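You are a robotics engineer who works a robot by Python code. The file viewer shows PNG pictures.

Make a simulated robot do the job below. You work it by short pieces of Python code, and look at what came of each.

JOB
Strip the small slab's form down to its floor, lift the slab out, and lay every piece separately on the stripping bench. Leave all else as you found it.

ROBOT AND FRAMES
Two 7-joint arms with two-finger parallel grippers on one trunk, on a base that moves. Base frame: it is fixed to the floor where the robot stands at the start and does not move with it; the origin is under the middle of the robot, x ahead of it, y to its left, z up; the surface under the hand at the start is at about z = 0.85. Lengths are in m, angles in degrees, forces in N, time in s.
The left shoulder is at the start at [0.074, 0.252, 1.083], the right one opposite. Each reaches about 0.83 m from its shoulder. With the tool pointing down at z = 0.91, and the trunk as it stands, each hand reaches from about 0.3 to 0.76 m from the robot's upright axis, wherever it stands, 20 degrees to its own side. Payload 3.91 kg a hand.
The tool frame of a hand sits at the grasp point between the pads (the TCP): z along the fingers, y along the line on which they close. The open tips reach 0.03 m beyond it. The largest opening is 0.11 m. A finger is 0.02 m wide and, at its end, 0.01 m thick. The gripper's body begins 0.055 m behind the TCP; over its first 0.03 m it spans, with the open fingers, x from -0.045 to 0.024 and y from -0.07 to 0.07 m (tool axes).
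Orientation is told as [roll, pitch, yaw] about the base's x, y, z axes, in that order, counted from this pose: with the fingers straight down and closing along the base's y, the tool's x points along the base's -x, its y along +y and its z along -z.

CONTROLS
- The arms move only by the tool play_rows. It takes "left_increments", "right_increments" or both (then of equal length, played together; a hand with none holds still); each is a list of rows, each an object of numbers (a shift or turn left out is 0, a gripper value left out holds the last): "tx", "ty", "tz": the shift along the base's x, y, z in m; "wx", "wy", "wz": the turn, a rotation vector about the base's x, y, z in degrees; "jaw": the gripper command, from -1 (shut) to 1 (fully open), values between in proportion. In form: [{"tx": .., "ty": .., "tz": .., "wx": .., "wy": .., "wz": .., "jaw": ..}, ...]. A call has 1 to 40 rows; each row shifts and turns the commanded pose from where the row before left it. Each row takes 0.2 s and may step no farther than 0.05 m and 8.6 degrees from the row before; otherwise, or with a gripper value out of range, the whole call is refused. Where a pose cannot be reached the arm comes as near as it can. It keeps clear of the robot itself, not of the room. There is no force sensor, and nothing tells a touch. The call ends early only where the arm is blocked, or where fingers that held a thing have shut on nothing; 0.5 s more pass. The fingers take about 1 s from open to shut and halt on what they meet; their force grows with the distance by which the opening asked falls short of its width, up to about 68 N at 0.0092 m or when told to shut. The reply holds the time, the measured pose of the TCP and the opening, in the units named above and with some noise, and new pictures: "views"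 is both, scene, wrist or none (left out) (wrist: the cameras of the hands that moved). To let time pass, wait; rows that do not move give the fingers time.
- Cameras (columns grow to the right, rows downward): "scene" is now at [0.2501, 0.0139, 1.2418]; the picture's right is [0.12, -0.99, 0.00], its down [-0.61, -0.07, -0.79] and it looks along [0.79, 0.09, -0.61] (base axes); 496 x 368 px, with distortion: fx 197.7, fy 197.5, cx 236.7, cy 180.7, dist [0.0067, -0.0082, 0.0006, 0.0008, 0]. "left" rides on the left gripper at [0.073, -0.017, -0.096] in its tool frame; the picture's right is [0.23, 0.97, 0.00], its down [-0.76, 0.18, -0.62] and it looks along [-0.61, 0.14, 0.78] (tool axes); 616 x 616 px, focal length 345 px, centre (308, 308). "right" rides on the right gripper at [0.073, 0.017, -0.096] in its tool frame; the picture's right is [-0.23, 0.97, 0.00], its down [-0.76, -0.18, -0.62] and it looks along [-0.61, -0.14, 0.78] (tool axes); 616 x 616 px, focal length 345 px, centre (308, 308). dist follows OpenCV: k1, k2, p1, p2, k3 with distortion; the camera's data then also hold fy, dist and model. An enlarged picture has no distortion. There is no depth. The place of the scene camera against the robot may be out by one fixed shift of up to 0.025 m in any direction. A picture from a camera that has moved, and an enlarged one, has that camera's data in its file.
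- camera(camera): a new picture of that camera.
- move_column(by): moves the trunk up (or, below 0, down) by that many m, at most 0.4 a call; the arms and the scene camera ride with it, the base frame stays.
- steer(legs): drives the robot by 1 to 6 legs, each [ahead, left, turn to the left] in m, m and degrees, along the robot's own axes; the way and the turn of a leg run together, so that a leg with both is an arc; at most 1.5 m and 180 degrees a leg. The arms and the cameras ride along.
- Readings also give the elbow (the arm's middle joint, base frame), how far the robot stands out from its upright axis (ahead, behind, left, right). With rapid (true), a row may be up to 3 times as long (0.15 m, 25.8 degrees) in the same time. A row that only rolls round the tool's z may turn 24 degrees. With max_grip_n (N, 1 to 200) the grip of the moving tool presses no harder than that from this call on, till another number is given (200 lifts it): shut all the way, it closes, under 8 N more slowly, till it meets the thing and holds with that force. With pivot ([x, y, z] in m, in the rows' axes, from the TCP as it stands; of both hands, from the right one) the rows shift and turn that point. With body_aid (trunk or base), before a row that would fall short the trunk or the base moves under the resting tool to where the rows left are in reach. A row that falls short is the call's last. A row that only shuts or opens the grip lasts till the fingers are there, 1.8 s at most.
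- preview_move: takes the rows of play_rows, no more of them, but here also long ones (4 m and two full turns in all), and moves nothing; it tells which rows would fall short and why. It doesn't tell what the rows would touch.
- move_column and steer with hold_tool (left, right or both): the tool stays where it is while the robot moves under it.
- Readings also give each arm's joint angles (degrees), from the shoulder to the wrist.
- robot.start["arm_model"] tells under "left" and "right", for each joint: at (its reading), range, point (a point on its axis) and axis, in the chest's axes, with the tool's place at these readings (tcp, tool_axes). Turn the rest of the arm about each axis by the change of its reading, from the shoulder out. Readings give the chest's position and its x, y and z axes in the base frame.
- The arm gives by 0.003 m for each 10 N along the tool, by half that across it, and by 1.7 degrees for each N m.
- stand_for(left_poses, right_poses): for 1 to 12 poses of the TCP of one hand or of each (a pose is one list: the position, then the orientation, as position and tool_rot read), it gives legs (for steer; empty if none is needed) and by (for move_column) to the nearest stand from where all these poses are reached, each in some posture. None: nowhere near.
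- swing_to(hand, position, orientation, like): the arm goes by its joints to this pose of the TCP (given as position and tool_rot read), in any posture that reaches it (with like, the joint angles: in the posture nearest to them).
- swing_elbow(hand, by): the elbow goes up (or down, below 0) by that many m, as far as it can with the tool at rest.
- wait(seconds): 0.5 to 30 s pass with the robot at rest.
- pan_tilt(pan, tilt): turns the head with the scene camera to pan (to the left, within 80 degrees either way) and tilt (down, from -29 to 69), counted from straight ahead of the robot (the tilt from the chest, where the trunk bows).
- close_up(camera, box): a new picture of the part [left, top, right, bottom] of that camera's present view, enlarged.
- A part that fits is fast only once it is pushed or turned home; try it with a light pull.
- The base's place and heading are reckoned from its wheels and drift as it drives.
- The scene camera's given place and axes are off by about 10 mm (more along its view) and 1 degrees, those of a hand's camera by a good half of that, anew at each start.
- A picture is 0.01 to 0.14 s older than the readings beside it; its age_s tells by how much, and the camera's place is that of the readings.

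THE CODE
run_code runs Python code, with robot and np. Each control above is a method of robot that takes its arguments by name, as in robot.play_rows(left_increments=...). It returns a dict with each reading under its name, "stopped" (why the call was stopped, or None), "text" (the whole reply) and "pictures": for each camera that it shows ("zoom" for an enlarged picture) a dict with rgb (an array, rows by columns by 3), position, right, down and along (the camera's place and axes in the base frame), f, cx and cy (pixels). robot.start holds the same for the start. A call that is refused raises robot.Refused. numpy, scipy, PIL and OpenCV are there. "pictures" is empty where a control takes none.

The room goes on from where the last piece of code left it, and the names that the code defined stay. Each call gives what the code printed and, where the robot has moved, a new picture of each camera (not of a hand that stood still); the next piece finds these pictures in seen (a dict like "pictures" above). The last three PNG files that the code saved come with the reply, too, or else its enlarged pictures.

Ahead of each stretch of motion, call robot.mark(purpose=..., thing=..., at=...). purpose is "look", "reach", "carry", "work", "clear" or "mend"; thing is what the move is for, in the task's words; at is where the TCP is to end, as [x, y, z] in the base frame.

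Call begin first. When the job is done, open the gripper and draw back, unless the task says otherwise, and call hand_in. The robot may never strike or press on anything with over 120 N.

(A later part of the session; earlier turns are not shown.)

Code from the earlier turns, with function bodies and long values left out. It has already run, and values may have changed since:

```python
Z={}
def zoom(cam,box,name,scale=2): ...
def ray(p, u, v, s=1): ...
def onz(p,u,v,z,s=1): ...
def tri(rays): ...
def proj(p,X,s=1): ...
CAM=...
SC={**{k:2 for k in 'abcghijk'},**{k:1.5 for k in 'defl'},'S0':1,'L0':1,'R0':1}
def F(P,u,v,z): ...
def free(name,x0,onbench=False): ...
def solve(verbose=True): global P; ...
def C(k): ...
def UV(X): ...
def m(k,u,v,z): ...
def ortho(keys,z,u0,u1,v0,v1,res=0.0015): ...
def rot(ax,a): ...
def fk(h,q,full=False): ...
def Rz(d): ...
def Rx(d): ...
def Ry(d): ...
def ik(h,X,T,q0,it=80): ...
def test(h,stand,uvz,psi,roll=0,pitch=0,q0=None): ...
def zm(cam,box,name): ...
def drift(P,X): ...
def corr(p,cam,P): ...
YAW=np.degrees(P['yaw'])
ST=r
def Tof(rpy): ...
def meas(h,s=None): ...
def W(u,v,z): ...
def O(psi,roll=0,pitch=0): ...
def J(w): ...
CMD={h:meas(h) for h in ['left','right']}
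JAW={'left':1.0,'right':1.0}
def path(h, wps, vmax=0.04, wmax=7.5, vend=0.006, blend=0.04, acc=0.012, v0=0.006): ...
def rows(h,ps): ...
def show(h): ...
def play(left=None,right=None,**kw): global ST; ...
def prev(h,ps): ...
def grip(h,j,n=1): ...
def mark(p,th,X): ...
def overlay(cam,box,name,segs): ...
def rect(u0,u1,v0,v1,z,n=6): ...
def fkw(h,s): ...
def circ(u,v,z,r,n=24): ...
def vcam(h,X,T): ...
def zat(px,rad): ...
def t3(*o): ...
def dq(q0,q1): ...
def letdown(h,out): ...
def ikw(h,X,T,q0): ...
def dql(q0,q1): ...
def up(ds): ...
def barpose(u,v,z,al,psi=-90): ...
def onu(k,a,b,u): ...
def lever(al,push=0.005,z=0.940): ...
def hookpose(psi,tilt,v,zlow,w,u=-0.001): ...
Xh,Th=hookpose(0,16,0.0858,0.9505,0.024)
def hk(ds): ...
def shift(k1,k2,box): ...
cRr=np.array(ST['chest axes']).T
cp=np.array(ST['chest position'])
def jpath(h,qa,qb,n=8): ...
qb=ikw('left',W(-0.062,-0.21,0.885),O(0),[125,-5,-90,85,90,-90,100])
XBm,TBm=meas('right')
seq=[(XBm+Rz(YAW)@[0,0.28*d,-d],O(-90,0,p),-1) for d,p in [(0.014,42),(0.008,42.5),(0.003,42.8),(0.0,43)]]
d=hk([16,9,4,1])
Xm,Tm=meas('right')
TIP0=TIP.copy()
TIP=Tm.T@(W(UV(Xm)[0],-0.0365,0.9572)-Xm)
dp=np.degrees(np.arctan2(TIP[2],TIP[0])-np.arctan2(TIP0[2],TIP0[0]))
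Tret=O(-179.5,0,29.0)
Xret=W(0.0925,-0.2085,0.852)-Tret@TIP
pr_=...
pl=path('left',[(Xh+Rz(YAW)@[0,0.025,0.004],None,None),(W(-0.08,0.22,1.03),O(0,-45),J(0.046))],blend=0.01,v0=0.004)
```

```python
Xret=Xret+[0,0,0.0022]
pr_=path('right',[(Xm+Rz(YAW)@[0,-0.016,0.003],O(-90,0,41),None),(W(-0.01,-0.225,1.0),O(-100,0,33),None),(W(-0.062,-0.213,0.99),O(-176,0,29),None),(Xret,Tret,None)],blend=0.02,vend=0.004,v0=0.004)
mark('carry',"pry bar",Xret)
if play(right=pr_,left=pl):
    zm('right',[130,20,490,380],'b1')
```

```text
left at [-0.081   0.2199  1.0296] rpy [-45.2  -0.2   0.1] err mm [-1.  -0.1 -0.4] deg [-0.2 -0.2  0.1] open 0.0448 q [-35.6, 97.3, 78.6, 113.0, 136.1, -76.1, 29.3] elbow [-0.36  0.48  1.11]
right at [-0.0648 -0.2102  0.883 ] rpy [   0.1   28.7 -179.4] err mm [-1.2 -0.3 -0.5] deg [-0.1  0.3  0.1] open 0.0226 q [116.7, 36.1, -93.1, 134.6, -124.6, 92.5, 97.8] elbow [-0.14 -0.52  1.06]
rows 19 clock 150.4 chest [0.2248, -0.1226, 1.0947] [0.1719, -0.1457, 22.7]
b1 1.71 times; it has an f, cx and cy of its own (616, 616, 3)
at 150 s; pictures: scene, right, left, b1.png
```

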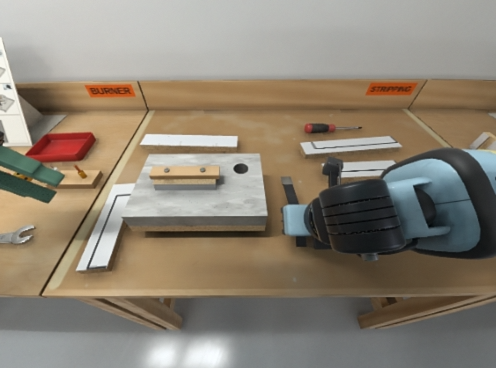

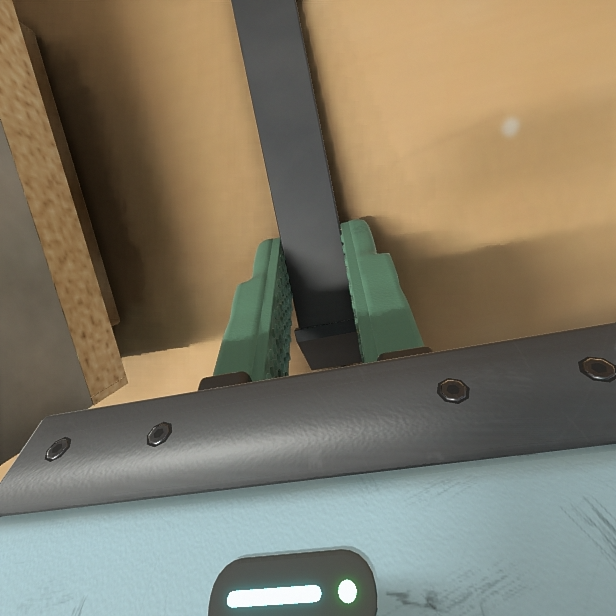

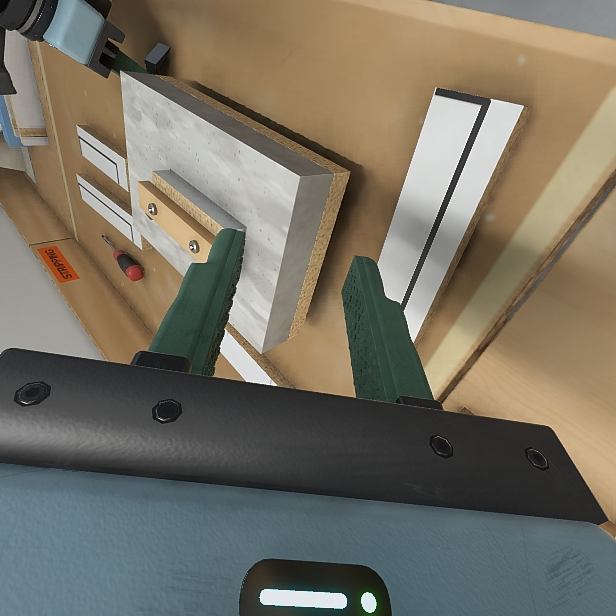

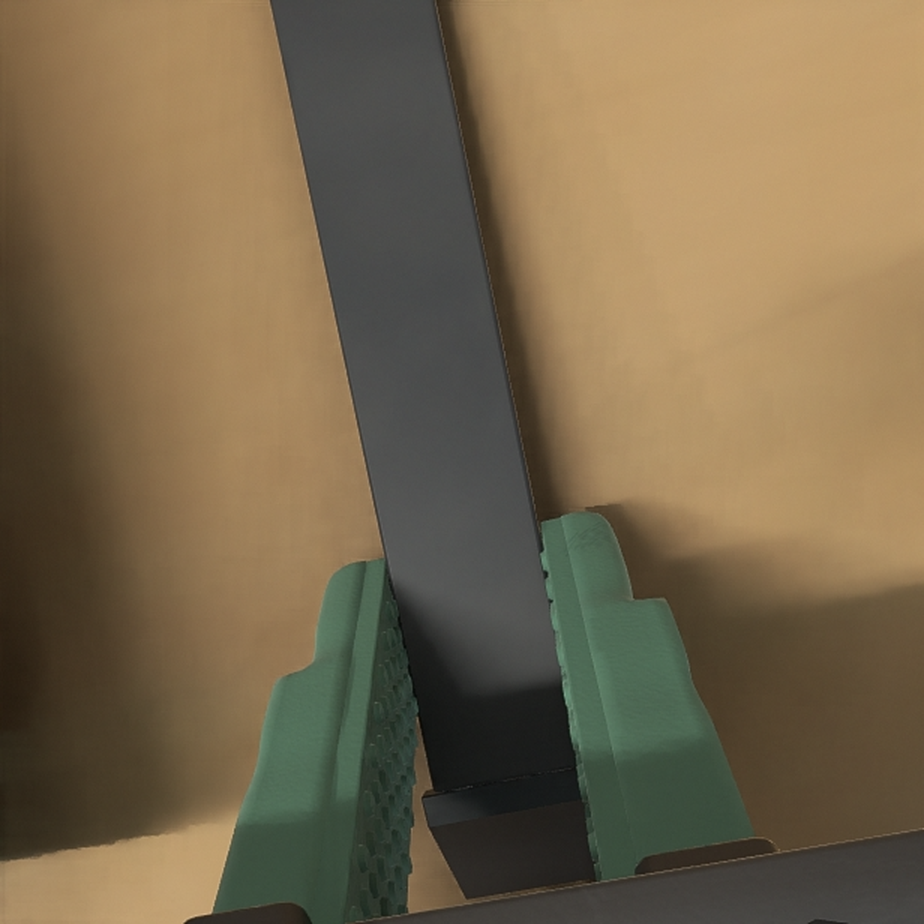

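```python
mark('clear',"pry bar",W(-0.01,-0.44,1.02))
play(right=grip('right',J(0.05))+path('right',[(W(-0.066,-0.225,0.96),O(-175,0,25),None),(W(-0.01,-0.44,1.02),O(-100,0,10),J(0.074))],blend=0.03))
mark('reach',"pry bar",W(-0.062,-0.21,0.884))
qq=ikw('left',W(-0.09,0.13,1.05),O(0),[145,50,-88,118,113,-100,70])
try:
    ST=robot.swing_to(hand='left',position=[float(x) for x in W(-0.09,0.13,1.05)],orientation=[0,0,float(YAW)],like=[float(x) for x in qq[0]])
    print(ST['text']);CMD['left']=(W(-0.09,0.13,1.05),O(0));show('left')
except robot.Refused as e: print('refused',e)
zm('scene',[250,160,370,260],'b2');
```

```text
right at [-0.0108 -0.4387  1.02  ] rpy [   0.1    9.9 -100. ] err mm [-0.8  1.3  0. ] deg [-0.1 -0.1  0. ] open 0.0727 q [126.2, 64.7, -75.6, 103.4, -76.6, 100.4, -38.5] elbow [-0.26 -0.63  1.11]
rows 17 clock 154.5 chest [0.2233, -0.1216, 1.0952] [0.1719, -0.1457, 22.7]
clock: 162.2
left_position: [0.4595, 0.2218, 1.0493]
left_tool_rot: [0.0, 0.1, 23.1]
left_opening: 0.0448
left_joint angles: [-17.6, 129.1, 70.5, 120.5, 118.7, -89.5, 65.2]
left_elbow: [0.2164, 0.4121, 1.2285]
right_position: [0.7553, -0.2706, 1.0201]
right_tool_rot: [0.0, 10.0, -77.0]
right_opening: 0.0727
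right_joint angles: [128.7, 64.9, -78.1, 103.2, -75.7, 99.8, -38.6]
right_elbow: [0.6022, -0.5505, 1.11]
trunk travel left (down, up): [-0.347, 0.167]
robot x, y, heading: [0.1719, -0.1457, 22.7]
stands out: [0.545, 0.307, 0.564, 0.612]
chest position: [0.2233, -0.1218, 1.0918]
chest axes: [[0.7892, 0.3349, -0.5148], [-0.3906, 0.9205, 0.0], [0.4739, 0.2011, 0.8573]]
head pan, tilt: [0.0, 48.0]
left at [-0.0901  0.13    1.0493] rpy [0.  0.1 0. ] err mm [-0.1 -0.  -0.7] deg [-0.   0.1  0. ] open 0.0448 q [-17.6, 129.1, 70.5, 120.5, 118.7, -89.5, 65.2] elbow [-0.24  0.4   1.23]
b2 3.69 times; it has an f, cx and cy of its own (369, 496, 3)
at 162 s; pictures: scene, right, left, b2.png
```

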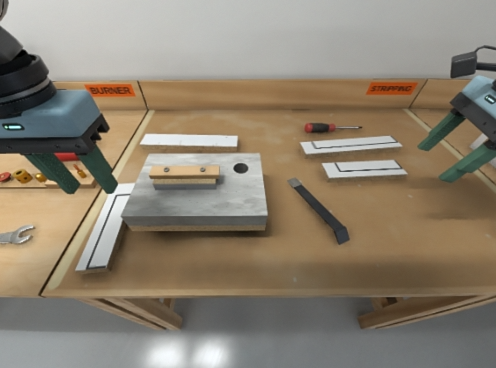

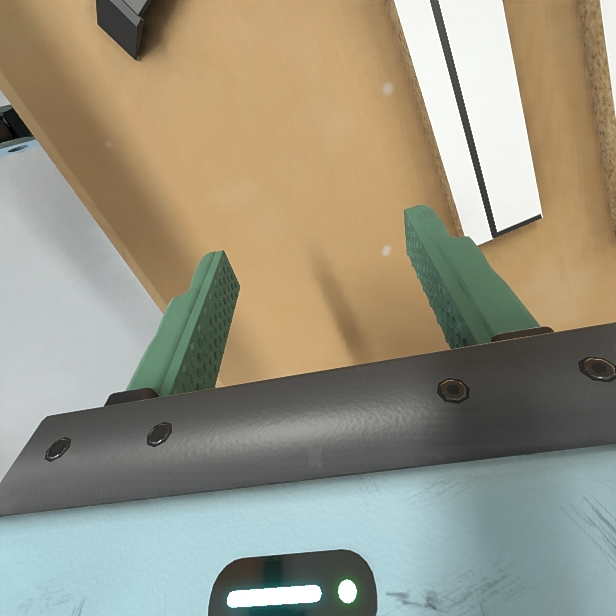

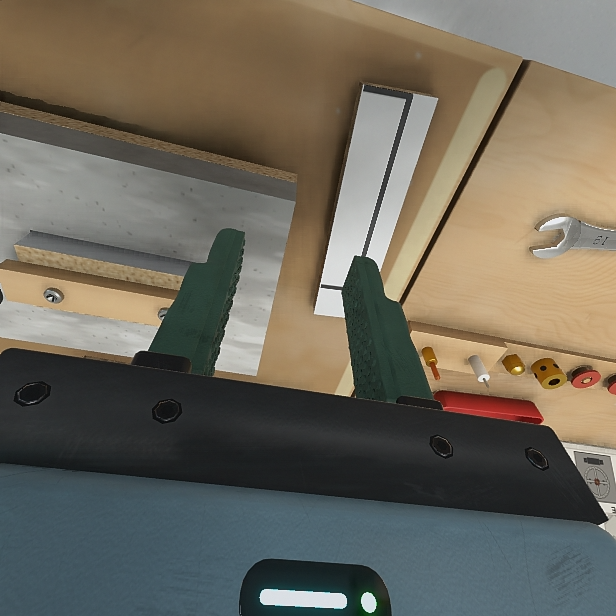

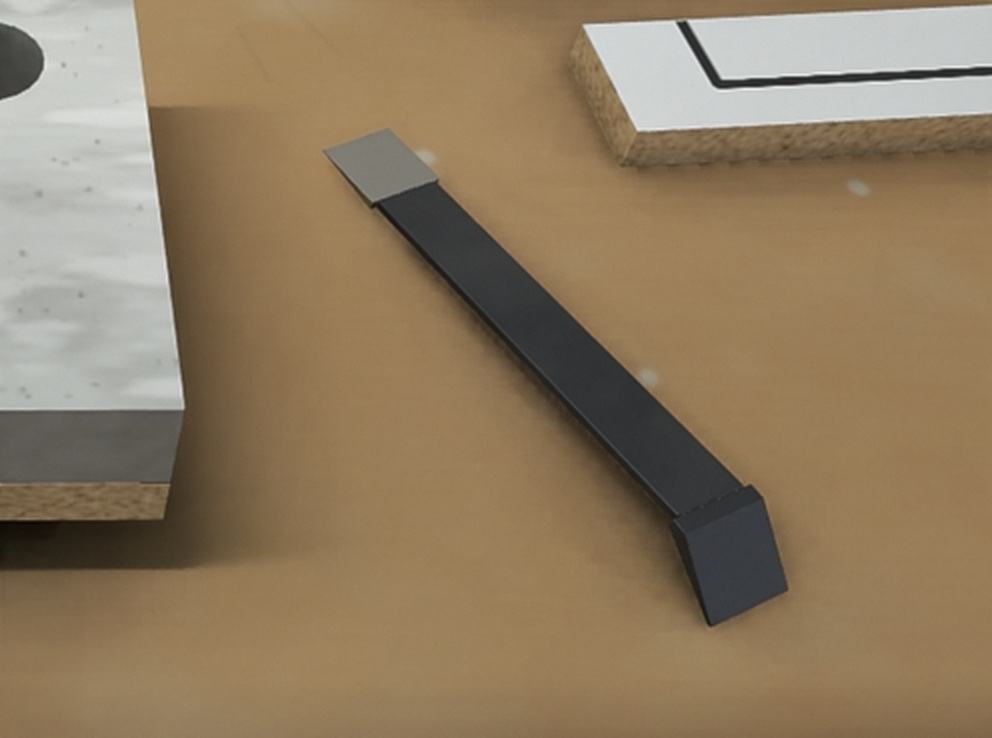

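```python
print(qq)
print('bar',m('b2',323,152,0.85),m('b2',388,128,0.85),m('b2',710,626,0.85),m('b2',788,589,0.85),m('b2',680,513,0.868),m('b2',744,486,0.868))
Z['S5']=seen['scene'];CAM['S5']='scene';SC['S5']=1
zm('scene',[310,140,420,200],'w2')
Z['R5']=seen['right'];CAM['R5']='right';SC['R5']=1
print('right wall',m('b2',583,25,0.869),m('b2',638,132,0.869),m('R5',477,245,0.869),m('R5',542,216,0.869))
for pit in [0,-8]:
    pl=path('left',[(W(-0.0005,0.0595,1.025),O(-110,0,pit),J(0.018)),(W(-0.0005,0.0595,0.995),None,None),(W(-0.0005,0.0595,0.995),O(-90,0,pit),None)],blend=0.01)
    prev('left',pl)
```

```text
(array([ 144.,   52.,  -88.,  121.,  113., -100.,   70.]), np.float64(0.0), 15, array([-0.22,  0.4 ,  1.17]))
bar [ 0.0758 -0.2045  0.85  ] [ 0.0873 -0.2298  0.85  ] [-0.1003 -0.2805  0.85  ] [-0.0897 -0.3058  0.85  ] [-0.0758 -0.274   0.868 ] [-0.0676 -0.2946  0.868 ]
w2 4.52 times; it has an f, cx and cy of its own (369, 496, 3)
right wall [ 0.1203 -0.3036  0.869 ] [ 0.0668 -0.3069  0.869 ] [ 0.0874 -0.5173  0.869 ] [ 0.1345 -0.5134  0.869 ]
22 every row is in reach
22 every row is in reach
at 162 s; pictures: scene, w2.png
```

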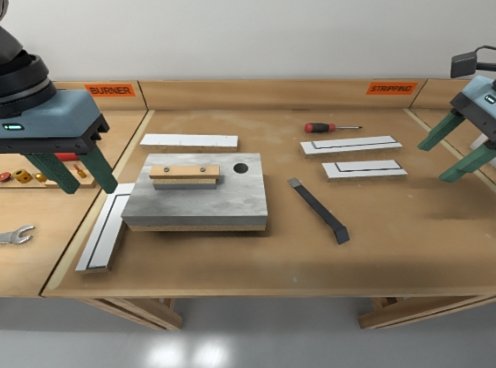

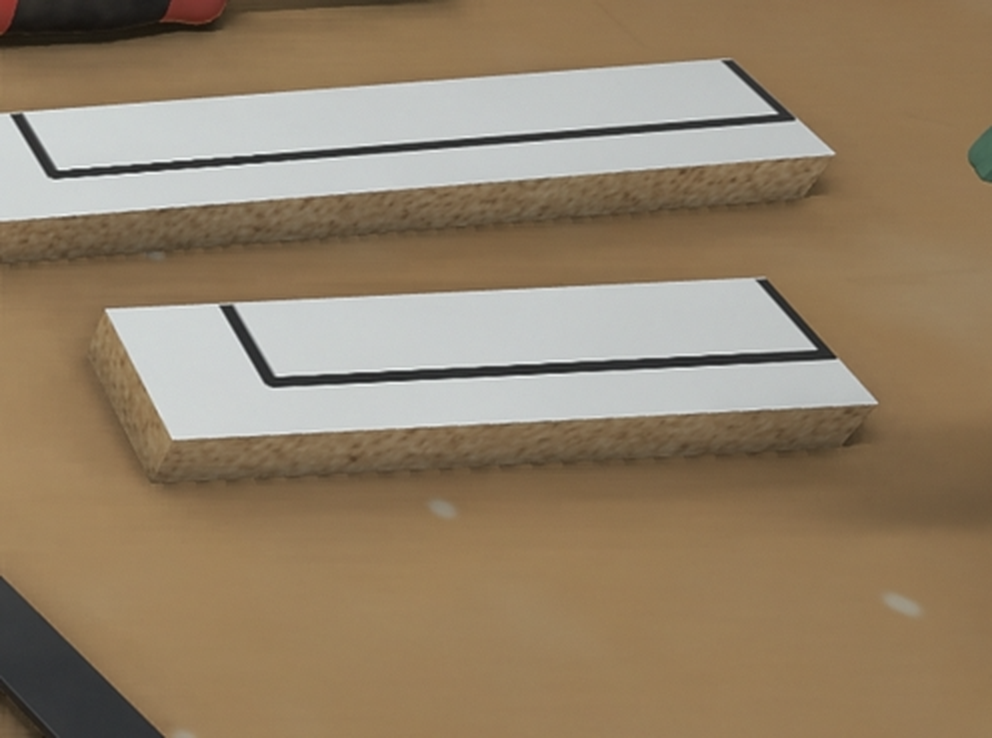

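```python
mark('reach',"block-out's screw",W(-0.001,0.059,0.995))
pl=path('left',[(W(-0.001,0.059,1.025),O(-105),J(0.019)),(W(-0.001,0.059,0.9955),None,None)],blend=0.015,vend=0.004)
if play(left=pl):
    zm('left',[220,170,380,330],'s1')
    play(left=grip('left',-1))
    zm('left',[220,170,380,330],'s2')
```

```text
left at [-0.0012  0.0589  0.9981] rpy [   0.1   -0.2 -105.1] err mm [-0.2 -0.1  2.6] deg [-0.2 -0.  -0.1] open 0.0177 q [-36.6, 144.5, 79.2, 102.6, 108.2, -88.4, -39.9] elbow [-0.16  0.33  1.19]
rows 19 clock 166.3 chest [0.2232, -0.123, 1.0909] [0.1719, -0.1457, 22.7]
s1 3.85 times; it has an f, cx and cy of its own (616, 616, 3)
left at [-0.0008  0.0586  0.9981] rpy [   0.2   -0.1 -105.2] err mm [ 0.2 -0.4  2.6] deg [-0.1 -0.2 -0.2] open 0.0091 q [-36.6, 144.5, 79.2, 102.6, 108.1, -88.4, -39.9] elbow [-0.16  0.33  1.19]
rows 1 clock 166.9 chest [0.2235, -0.1229, 1.0908] [0.1719, -0.1457, 22.7]
s2 3.85 times; it has an f, cx and cy of its own (616, 616, 3)
at 167 s; pictures: scene, left, s1.png, s2.png
```

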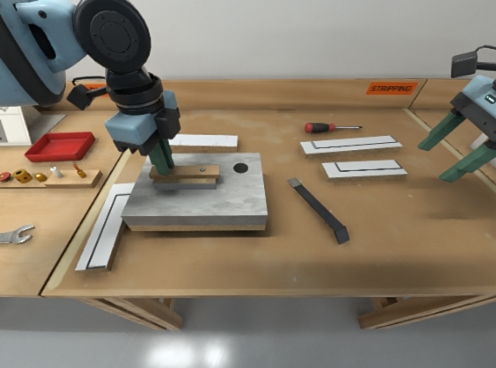

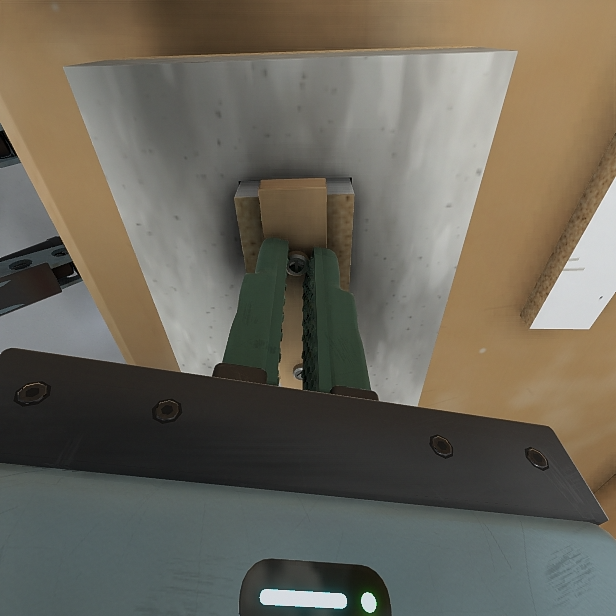

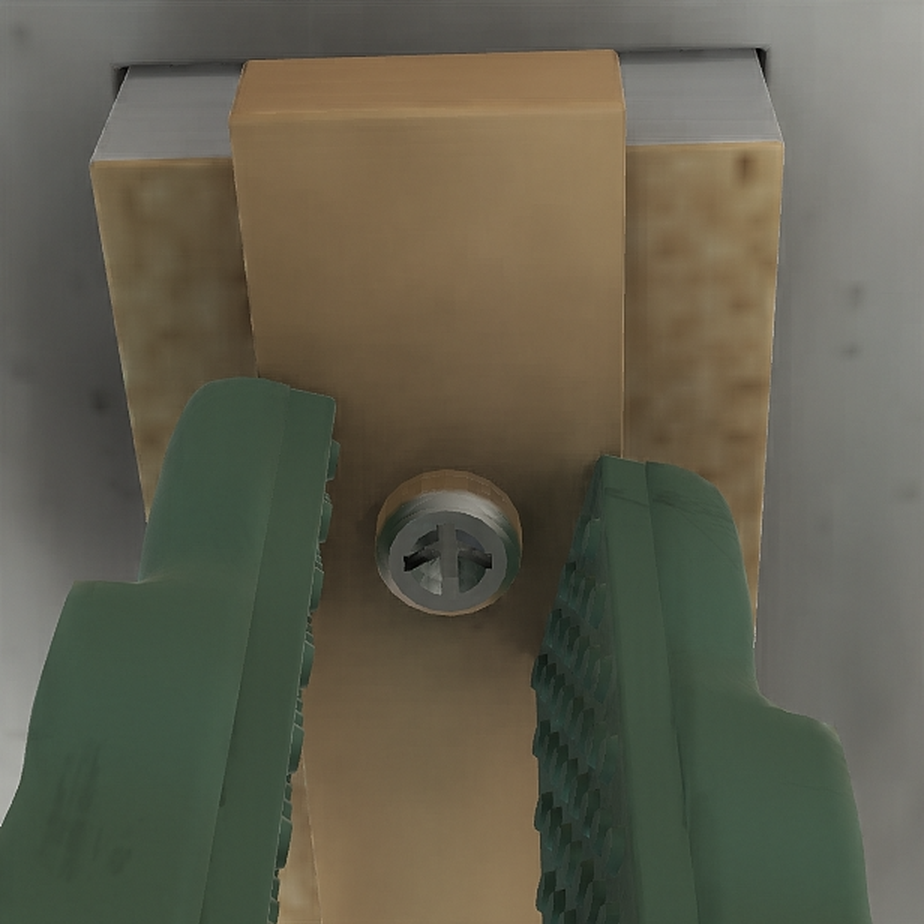

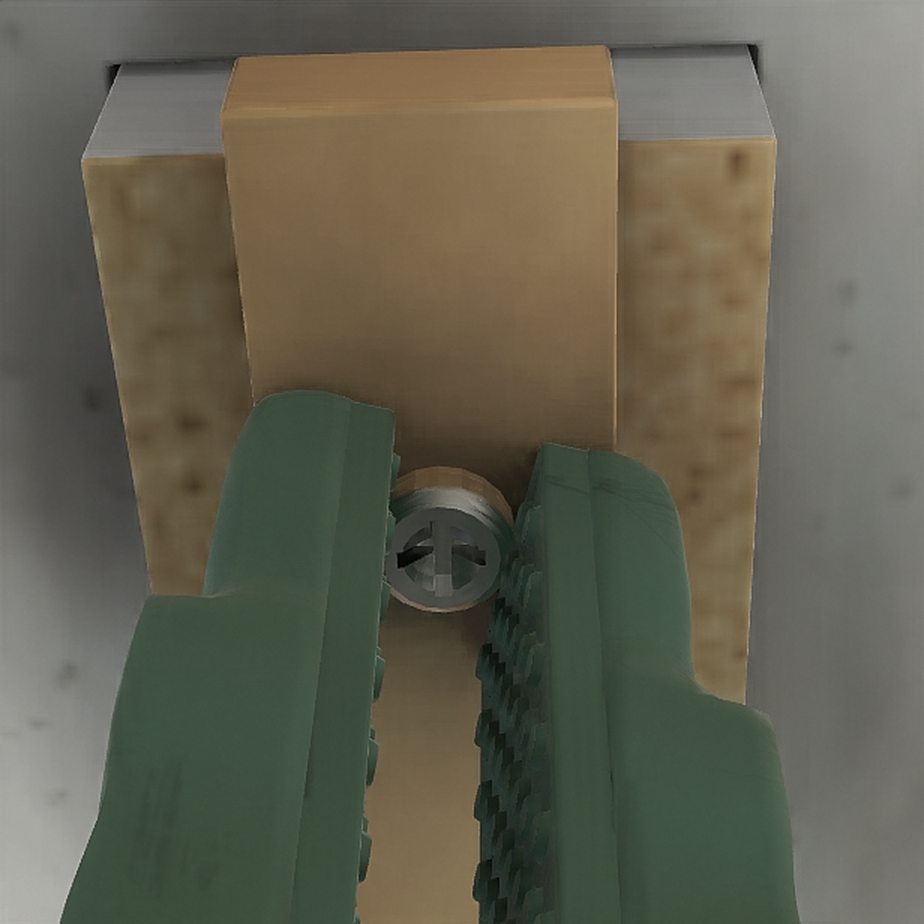

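```python
mark('work',"block-out's screw",W(-0.0008,0.0587,0.997))
play(left=path('left',[(W(-0.0008,0.0587,0.997),O(-80),None)],wmax=5))
zm('left',[220,170,380,330],'s2');
```

```text
left at [-0.0013  0.0582  0.9977] rpy [  0.2  -0.1 -80.4] err mm [-0.5 -0.5  0.7] deg [-0.1 -0.2 -0.4] open 0.0091 q [-35.2, 144.7, 77.3, 102.7, 109.0, -87.2, -15.6] elbow [-0.16  0.33  1.19]
rows 9 clock 168.9 chest [0.2242, -0.1228, 1.0928] [0.1719, -0.1457, 22.7]
s2 3.85 times; it has an f, cx and cy of its own (616, 616, 3)
at 169 s; pictures: scene, left, s2.png
```

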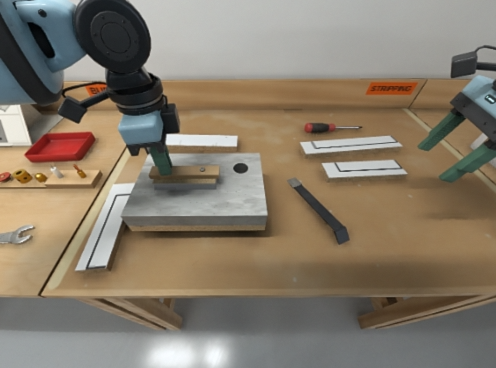

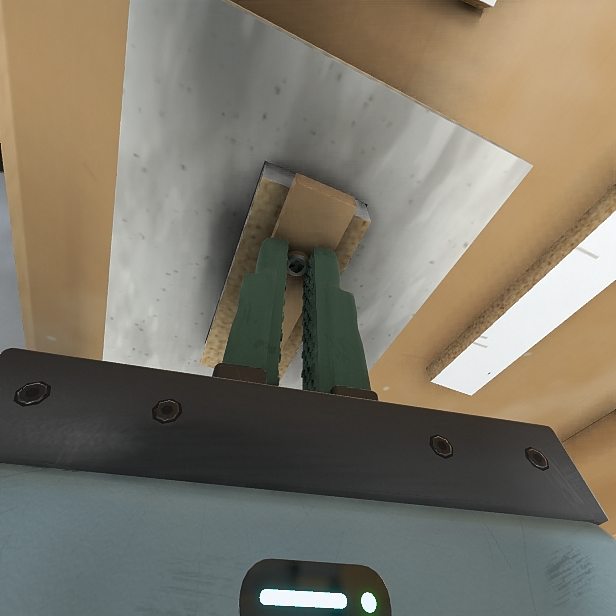

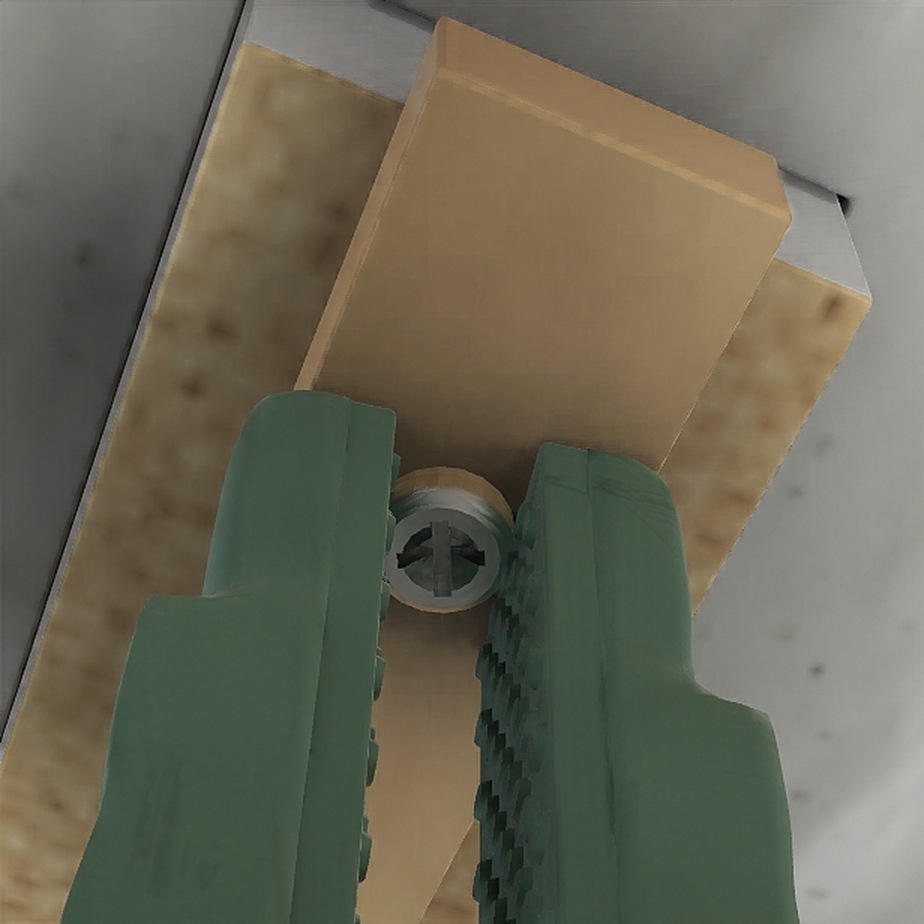

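```python
def intool(h,k,px,z):
    X,T=meas(h);o,d=ray(C(k),*px,SC[k]);o=T.T@(o-X);d=T.T@d;return o+d*(z-o[2])/d[2]
print(intool('left','s2',(442,558),0.0265),intool('left','s2',(395,408),0.03),intool('left','s2',(543,445),0.03),intool('left','s1',(532,668),0.03),intool('left','s2',(442,467),0.03))
def spin(h,deg,dz=0,piv=(0,0),step=23,jaw=None):
    X,T=CMD[h];j=JAW[h] if jaw is None else jaw
    c=X+T@[piv[0],piv[1],0];n=int(np.ceil(abs(deg)/step))+1
    w=np.ones(n);w[0]=w[-1]=0.5;f=np.cumsum(w)/w.sum()
    return [(c+Rz(deg*a)@(X-c)+[0,0,dz*a],Rz(deg*a)@T,j) for a in f]
print(ST['text'])
```

```text
[0.0005 0.0001 0.0265] [ 0.0099 -0.0055  0.03  ] [0.0094 0.0057 0.03  ] [-0.0128  0.0036  0.03  ] [ 0.006  -0.0011  0.03  ]
clock: 168.9
left_position: [0.5693, 0.1905, 0.9977]
left_tool_rot: [0.2, -0.1, -57.3]
left_opening: 0.0091
left_joint angles: [-35.2, 144.7, 77.3, 102.7, 109.0, -87.2, -15.6]
left_elbow: [0.3205, 0.3756, 1.1912]
right_position: [0.755, -0.2712, 1.0207]
right_tool_rot: [0.0, 10.0, -77.0]
right_opening: 0.0727
right_joint angles: [128.7, 64.9, -78.1, 103.2, -75.6, 99.8, -38.6]
right_elbow: [0.6042, -0.5491, 1.1086]
left joints allow a turn about the tool's z of: [160.0, -190.0]
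trunk travel left (down, up): [-0.346, 0.168]
robot x, y, heading: [0.1719, -0.1457, 22.7]
stands out: [0.557, 0.307, 0.49, 0.612]
chest position: [0.2242, -0.1228, 1.0928]
chest axes: [[0.7891, 0.3349, -0.5149], [-0.3905, 0.9206, 0.0003], [0.4741, 0.2009, 0.8572]]
head pan, tilt: [0.0, 48.0]
at 169 s; pictures: none, as the robot has not moved
```

```python
pl=spin('left',175,0.0012,(0.0004,0))
rr=prev('left',pl)
if 'every row' in rr['text']: play(left=pl)
zm('left',[220,170,380,330],'s2');zm('scene',[135,145,195,190],'s3');
```

```text
9 every row is in reach
left at [0.0008 0.0611 0.9988] rpy [-0.1  0.1 95.1] err mm [1.7 1.6 0.6] deg [-0.1 -0.1  0.1] open 0.0091 q [-27.6, 146.8, 67.3, 102.5, 114.6, -80.9, 157.3] elbow [-0.17  0.32  1.22]
rows 9 clock 171.1 chest [0.2241, -0.1226, 1.0928] [0.1719, -0.1457, 22.7]
s2 3.85 times; it has an f, cx and cy of its own (616, 616, 3)
s3 8.18 times; it has an f, cx and cy of its own (369, 496, 3)
at 171 s; pictures: scene, left, s2.png, s3.png
```

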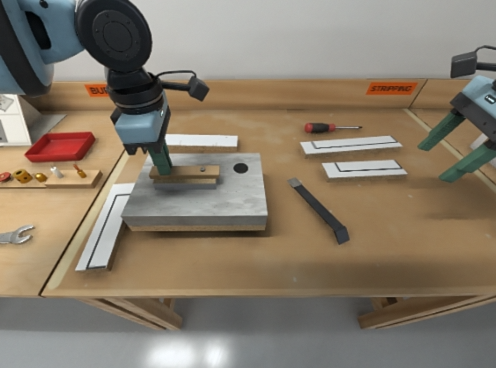

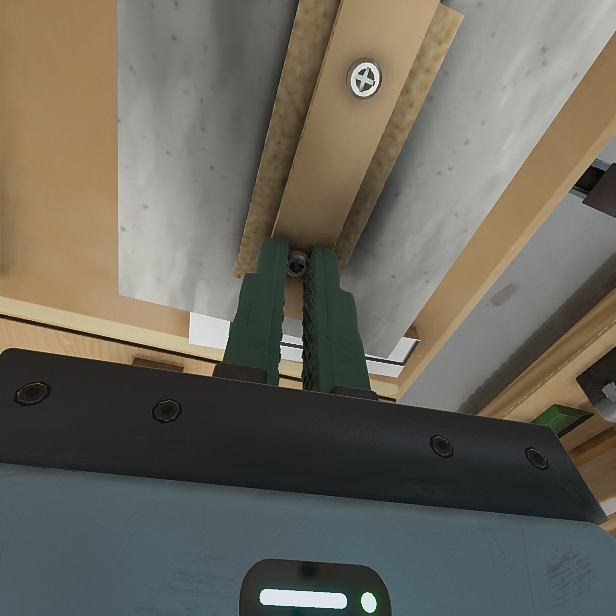

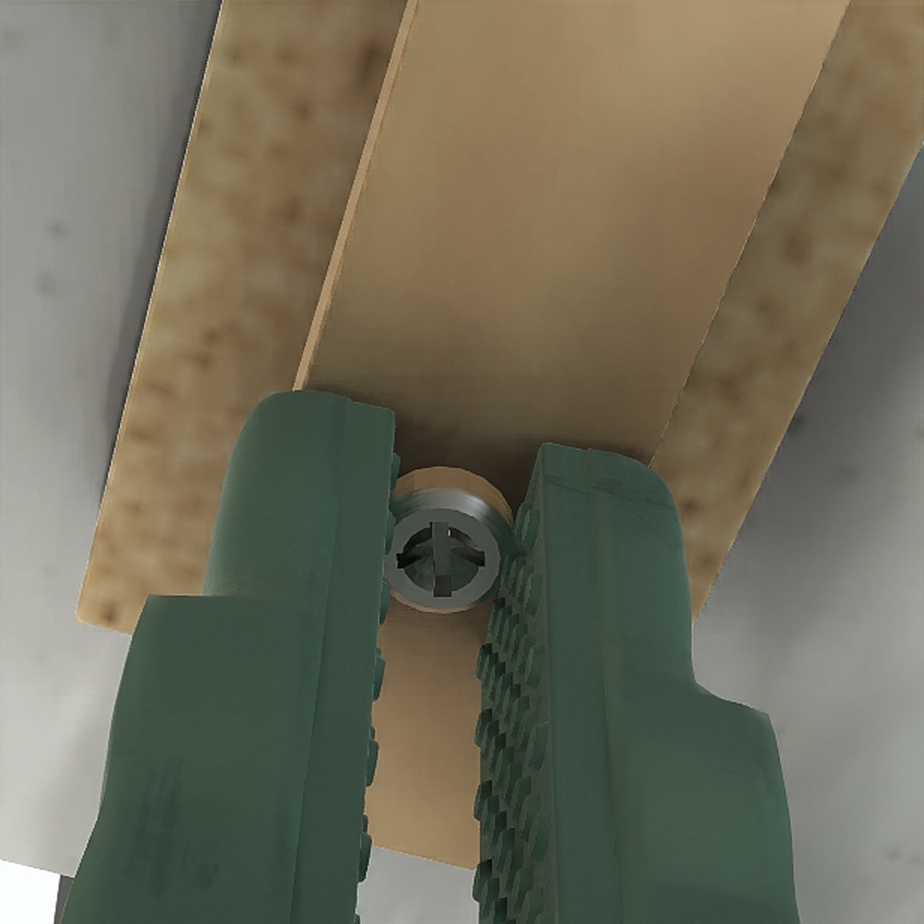

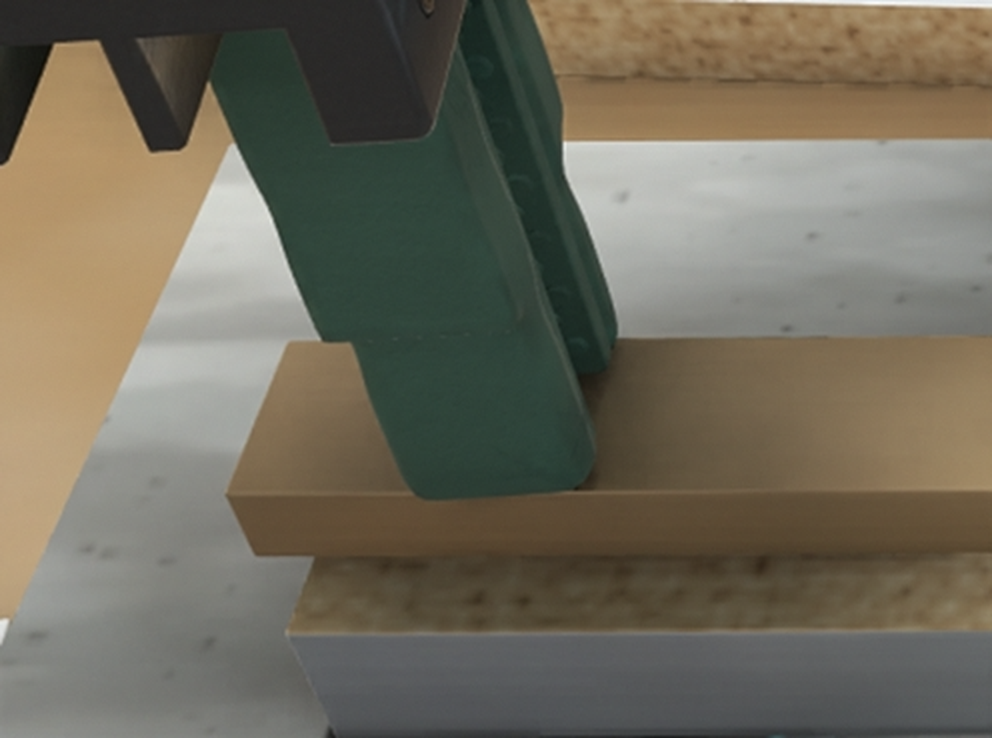

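```python
def stroke(h,uv,z,deg=320,lift=0.005,wopen=0.02):
    X,T=CMD[h];Xn=W(uv[0],uv[1],z)
    back=spin(h,-deg,0,jaw=J(wopen));n=len(back)
    back=[(X+(Xn-X)*(i+1)/n,t,j) for i,(x,t,j) in enumerate(back)]
    ps=[(X,T,J(wopen))]+back+[(Xn,back[-1][1],-1)]
    rr=prev(h,ps)
    if 'every row' not in rr['text'] or not play(**{h:ps}): return None
    z0=ST[h+'_position'][2]
    if not 0.007<ST[h+'_opening']<0.012: return None
    ps=spin(h,deg,lift);rr=prev(h,ps)
    if 'every row' not in rr['text'] or not play(**{h:ps}): return None
    dz=ST[h+'_position'][2]-z0;print('rose',round(dz*1000,1));return dz
stroke('left',(-0.0004,0.0595),0.9985)
zm('left',[220,170,380,330],'s2');zm('scene',[135,145,195,190],'s3');
```

```text
17 every row is in reach
left at [0.0009 0.0605 0.9984] rpy [ -0.1   0.  134.8] err mm [ 1.3  1.  -0.1] deg [ 0.1 -0.1 -0.2] open 0.0091 q [-45.0, 144.1, 90.1, 102.6, 102.7, -95.8, -157.9] elbow [-0.14  0.33  1.15]
rows 17 clock 175.4 chest [0.2242, -0.1224, 1.093] [0.1719, -0.1457, 22.7]
15 every row is in reach
left at [0.0009 0.0606 0.9993] rpy [ 0.1  0.  95.2] err mm [ 1.3  1.1 -4.2] deg [-0.   0.1  0.2] open 0.0091 q [-28.0, 146.7, 68.0, 102.5, 114.4, -81.3, 157.5] elbow [-0.17  0.32  1.22]
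rows 15 clock 178.9 chest [0.2244, -0.1211, 1.093] [0.1719, -0.1457, 22.7]
rose 0.9
s2 3.85 times; it has an f, cx and cy of its own (616, 616, 3)
s3 8.18 times; it has an f, cx and cy of its own (369, 496, 3)
at 179 s; pictures: scene, s2.png, s3.png
```

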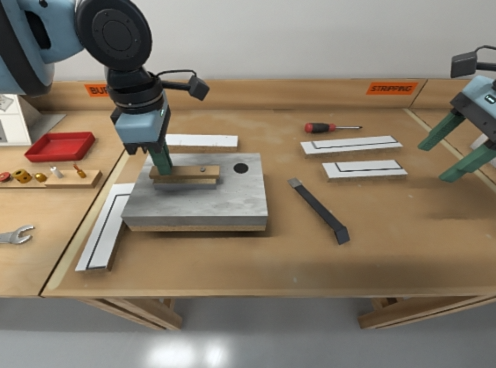

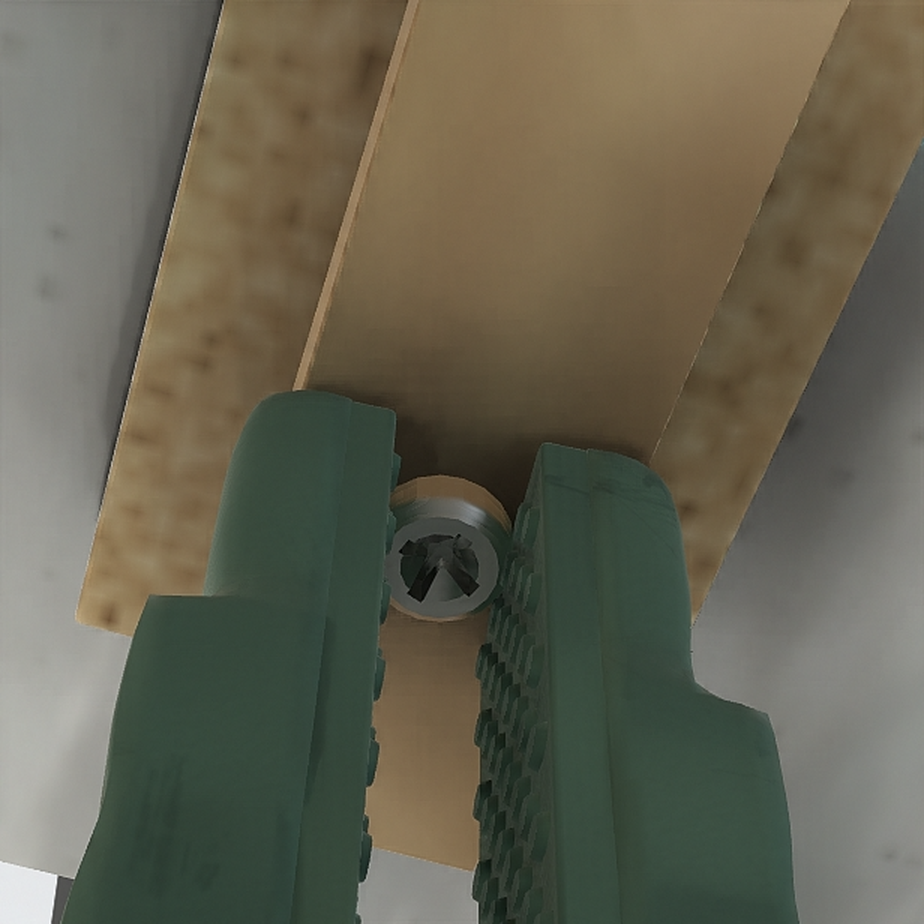

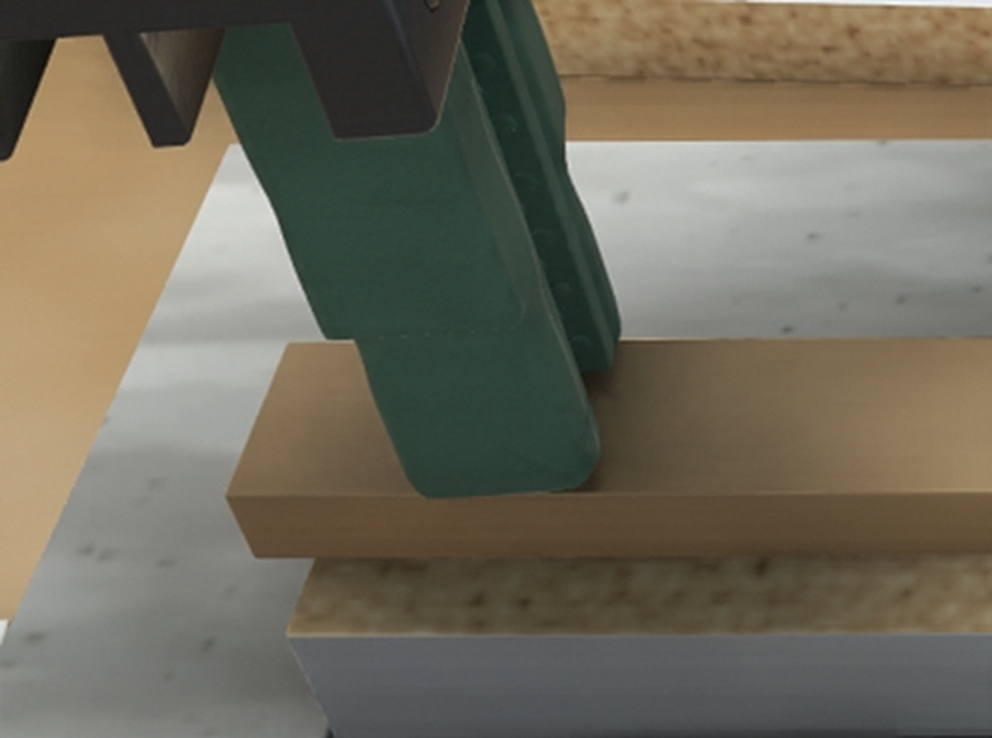

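```python
nL=1
for i in range(3):
    dz=stroke('left',(0.0,0.0598),0.9985+0.0007*nL);nL+=1
    if dz is None or dz>0.0028: break
zm('left',[220,170,380,330],'s2');zm('scene',[135,145,195,190],'s3');
```

```text
17 every row is in reach
left at [0.0004 0.0611 0.9985] rpy [  0.1  -0.2 135.2] err mm [ 0.4  1.3 -0.7] deg [0.1 0.2 0.2] open 0.0091 q [-46.0, 143.9, 91.3, 102.5, 102.4, -96.6, -157.5] elbow [-0.14  0.33  1.15]
rows 17 clock 183.2 chest [0.2239, -0.1216, 1.093] [0.1719, -0.1457, 22.7]
15 every row is in reach
left at [0.0005 0.0611 0.9995] rpy [ 0.  -0.1 95.3] err mm [ 0.5  1.3 -4.7] deg [0.1 0.  0.3] open 0.0091 q [-27.4, 146.7, 67.2, 102.7, 114.6, -80.9, 157.5] elbow [-0.17  0.32  1.23]
rows 15 clock 186.6 chest [0.2247, -0.1213, 1.0932] [0.1719, -0.1457, 22.7]
rose 1.0
17 every row is in reach
left at [0.     0.0608 0.9997] rpy [ -0.1   0.  134.9] err mm [ 0.   1.  -0.2] deg [ 0.1 -0.1 -0.1] open 0.0092 q [-45.2, 143.9, 90.5, 102.6, 102.8, -96.0, -157.7] elbow [-0.15  0.33  1.15]
rows 17 clock 191.0 chest [0.2239, -0.1215, 1.093] [0.1719, -0.1457, 22.7]
15 every row is in reach
left at [-0.0009  0.0601  1.0006] rpy [-0.1 -0.1 95.2] err mm [-0.9  0.3 -4.3] deg [ 0.1 -0.1  0.2] open 0.0092 q [-27.8, 146.6, 67.9, 102.7, 114.4, -81.4, 157.6] elbow [-0.17  0.32  1.23]
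rows 15 clock 194.4 chest [0.2245, -0.1208, 1.0931] [0.1719, -0.1457, 22.7]
rose 0.9
17 every row is in reach
left at [-0.0014  0.0598  1.0008] rpy [ -0.1  -0.1 134.9] err mm [-1.4  0.   0.2] deg [ 0.1 -0.  -0.1] open 0.0091 q [-43.7, 144.0, 88.6, 102.6, 103.7, -95.0, -158.0] elbow [-0.15  0.32  1.16]
rows 17 clock 198.8 chest [0.2239, -0.1215, 1.0935] [0.1719, -0.1457, 22.7]
15 every row is in reach
left at [-0.0004  0.0606  1.0021] rpy [ 0.   0.  95.1] err mm [-0.4  0.8 -3.5] deg [0.  0.  0.1] open 0.0091 q [-27.3, 146.5, 67.7, 102.6, 114.8, -81.2, 157.3] elbow [-0.17  0.32  1.23]
rows 15 clock 202.2 chest [0.2247, -0.1211, 1.0927] [0.1719, -0.1457, 22.7]
rose 1.3
s2 3.85 times; it has an f, cx and cy of its own (616, 616, 3)
s3 8.18 times; it has an f, cx and cy of its own (369, 496, 3)
at 202 s; pictures: scene, s2.png, s3.png
```

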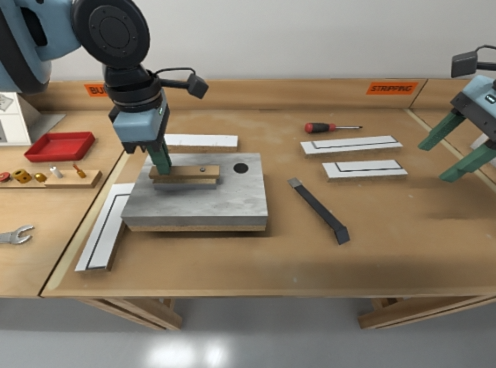

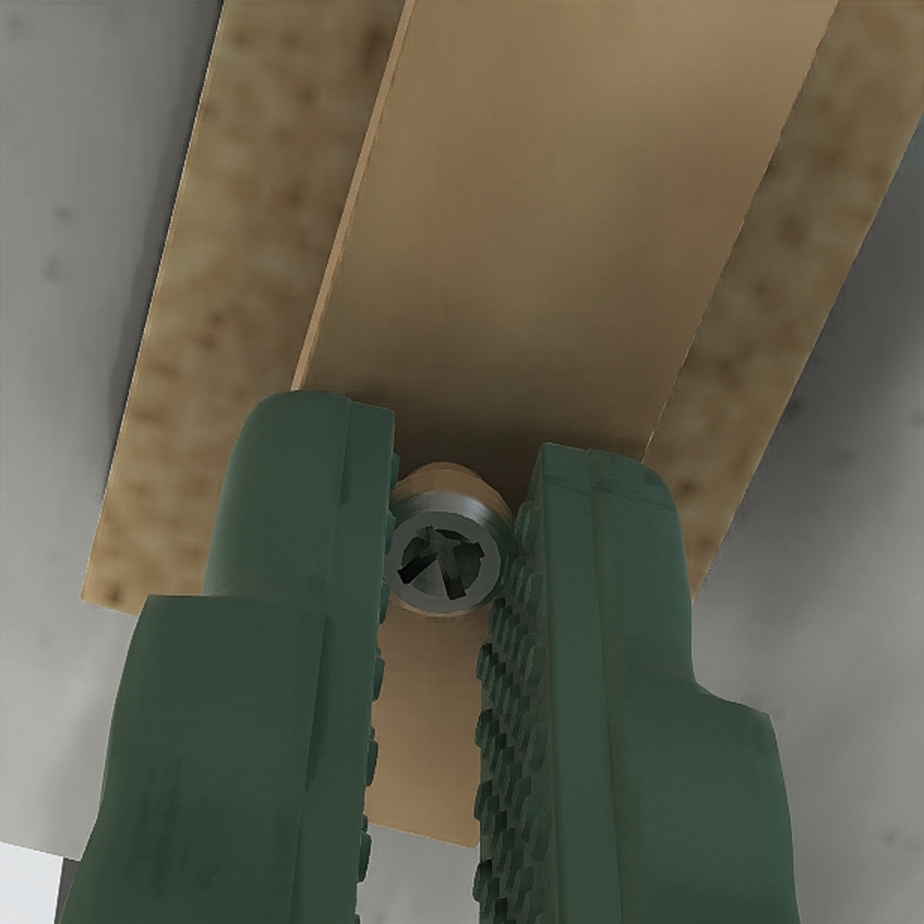

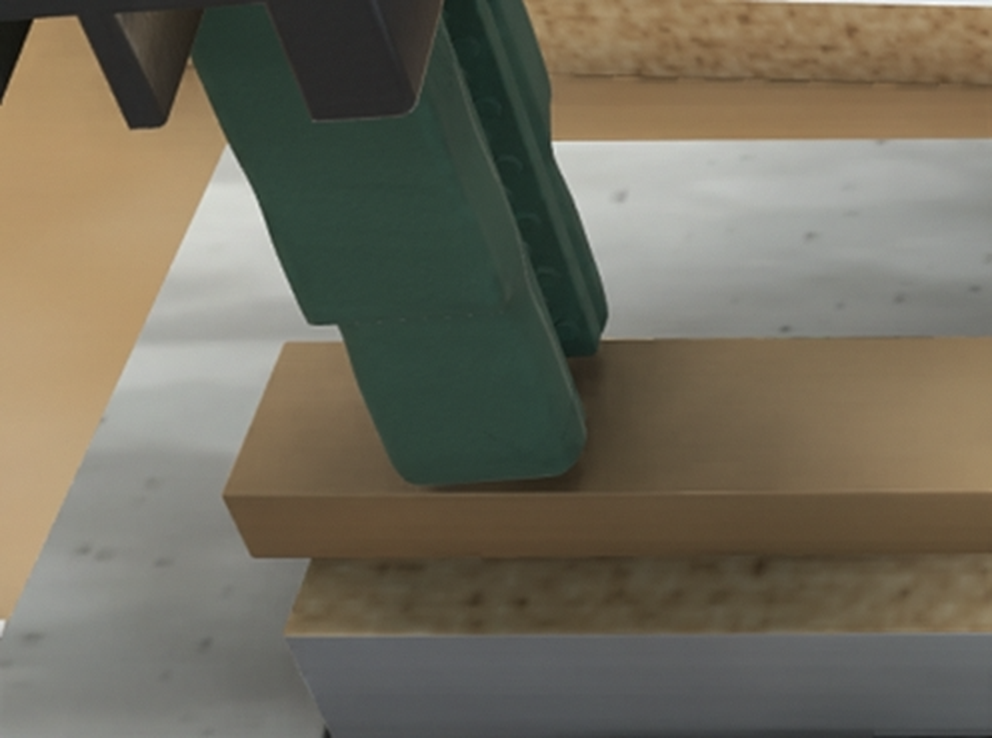

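```python
for i in range(3):
    dz=stroke('left',(-0.0003,0.0598),0.9985+0.0007*nL);nL+=1
    if dz is None or dz>0.0028 or dz<0.0003: break
zm('left',[220,170,380,330],'s2');zm('scene',[135,145,195,190],'s3');
```

```text
17 every row is in reach
left at [0.0002 0.0599 1.0027] rpy [ -0.1  -0.1 135. ] err mm [0.5 0.1 1.4] deg [0.1 0.  0. ] open 0.0091 q [-43.3, 144.0, 88.5, 102.4, 104.0, -94.8, -158.0] elbow [-0.15  0.33  1.16]
rows 17 clock 206.6 chest [0.224, -0.1214, 1.0933] [0.1719, -0.1457, 22.7]
15 every row is in reach
left at [-0.0016  0.0596  1.0034] rpy [ 0.2  0.  95.2] err mm [-1.3 -0.2 -2.9] deg [-0.   0.2  0.2] open 0.0087 q [-27.3, 146.8, 67.9, 102.1, 115.2, -81.8, 157.2] elbow [-0.17  0.32  1.23]
rows 15 clock 210.1 chest [0.225, -0.1219, 1.0911] [0.1719, -0.1457, 22.7]
rose 0.7
17 every row is in reach
left at [-0.0019  0.0595  1.0029] rpy [  0.   -0.2 135.2] err mm [-1.6 -0.3  0.9] deg [0.1 0.1 0.2] open 0.0095 q [-43.2, 144.1, 88.6, 102.2, 104.2, -95.1, -158.0] elbow [-0.15  0.33  1.16]
rows 17 clock 214.4 chest [0.2245, -0.1222, 1.0916] [0.1719, -0.1457, 22.7]
15 every row is in reach
left at [-0.0004  0.0591  1.0072] rpy [ 0.   0.  95.1] err mm [-0.1 -0.7  0.2] deg [0.  0.  0.1] open 0.0095 q [-26.5, 146.9, 67.5, 102.0, 115.7, -81.7, 156.8] elbow [-0.17  0.32  1.23]
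rows 15 clock 217.9 chest [0.2245, -0.1227, 1.0923] [0.1719, -0.1457, 22.7]
rose 4.3
s2 3.85 times; it has an f, cx and cy of its own (616, 616, 3)
s3 8.18 times; it has an f, cx and cy of its own (369, 496, 3)
at 218 s; pictures: scene, left, s2.png, s3.png
```

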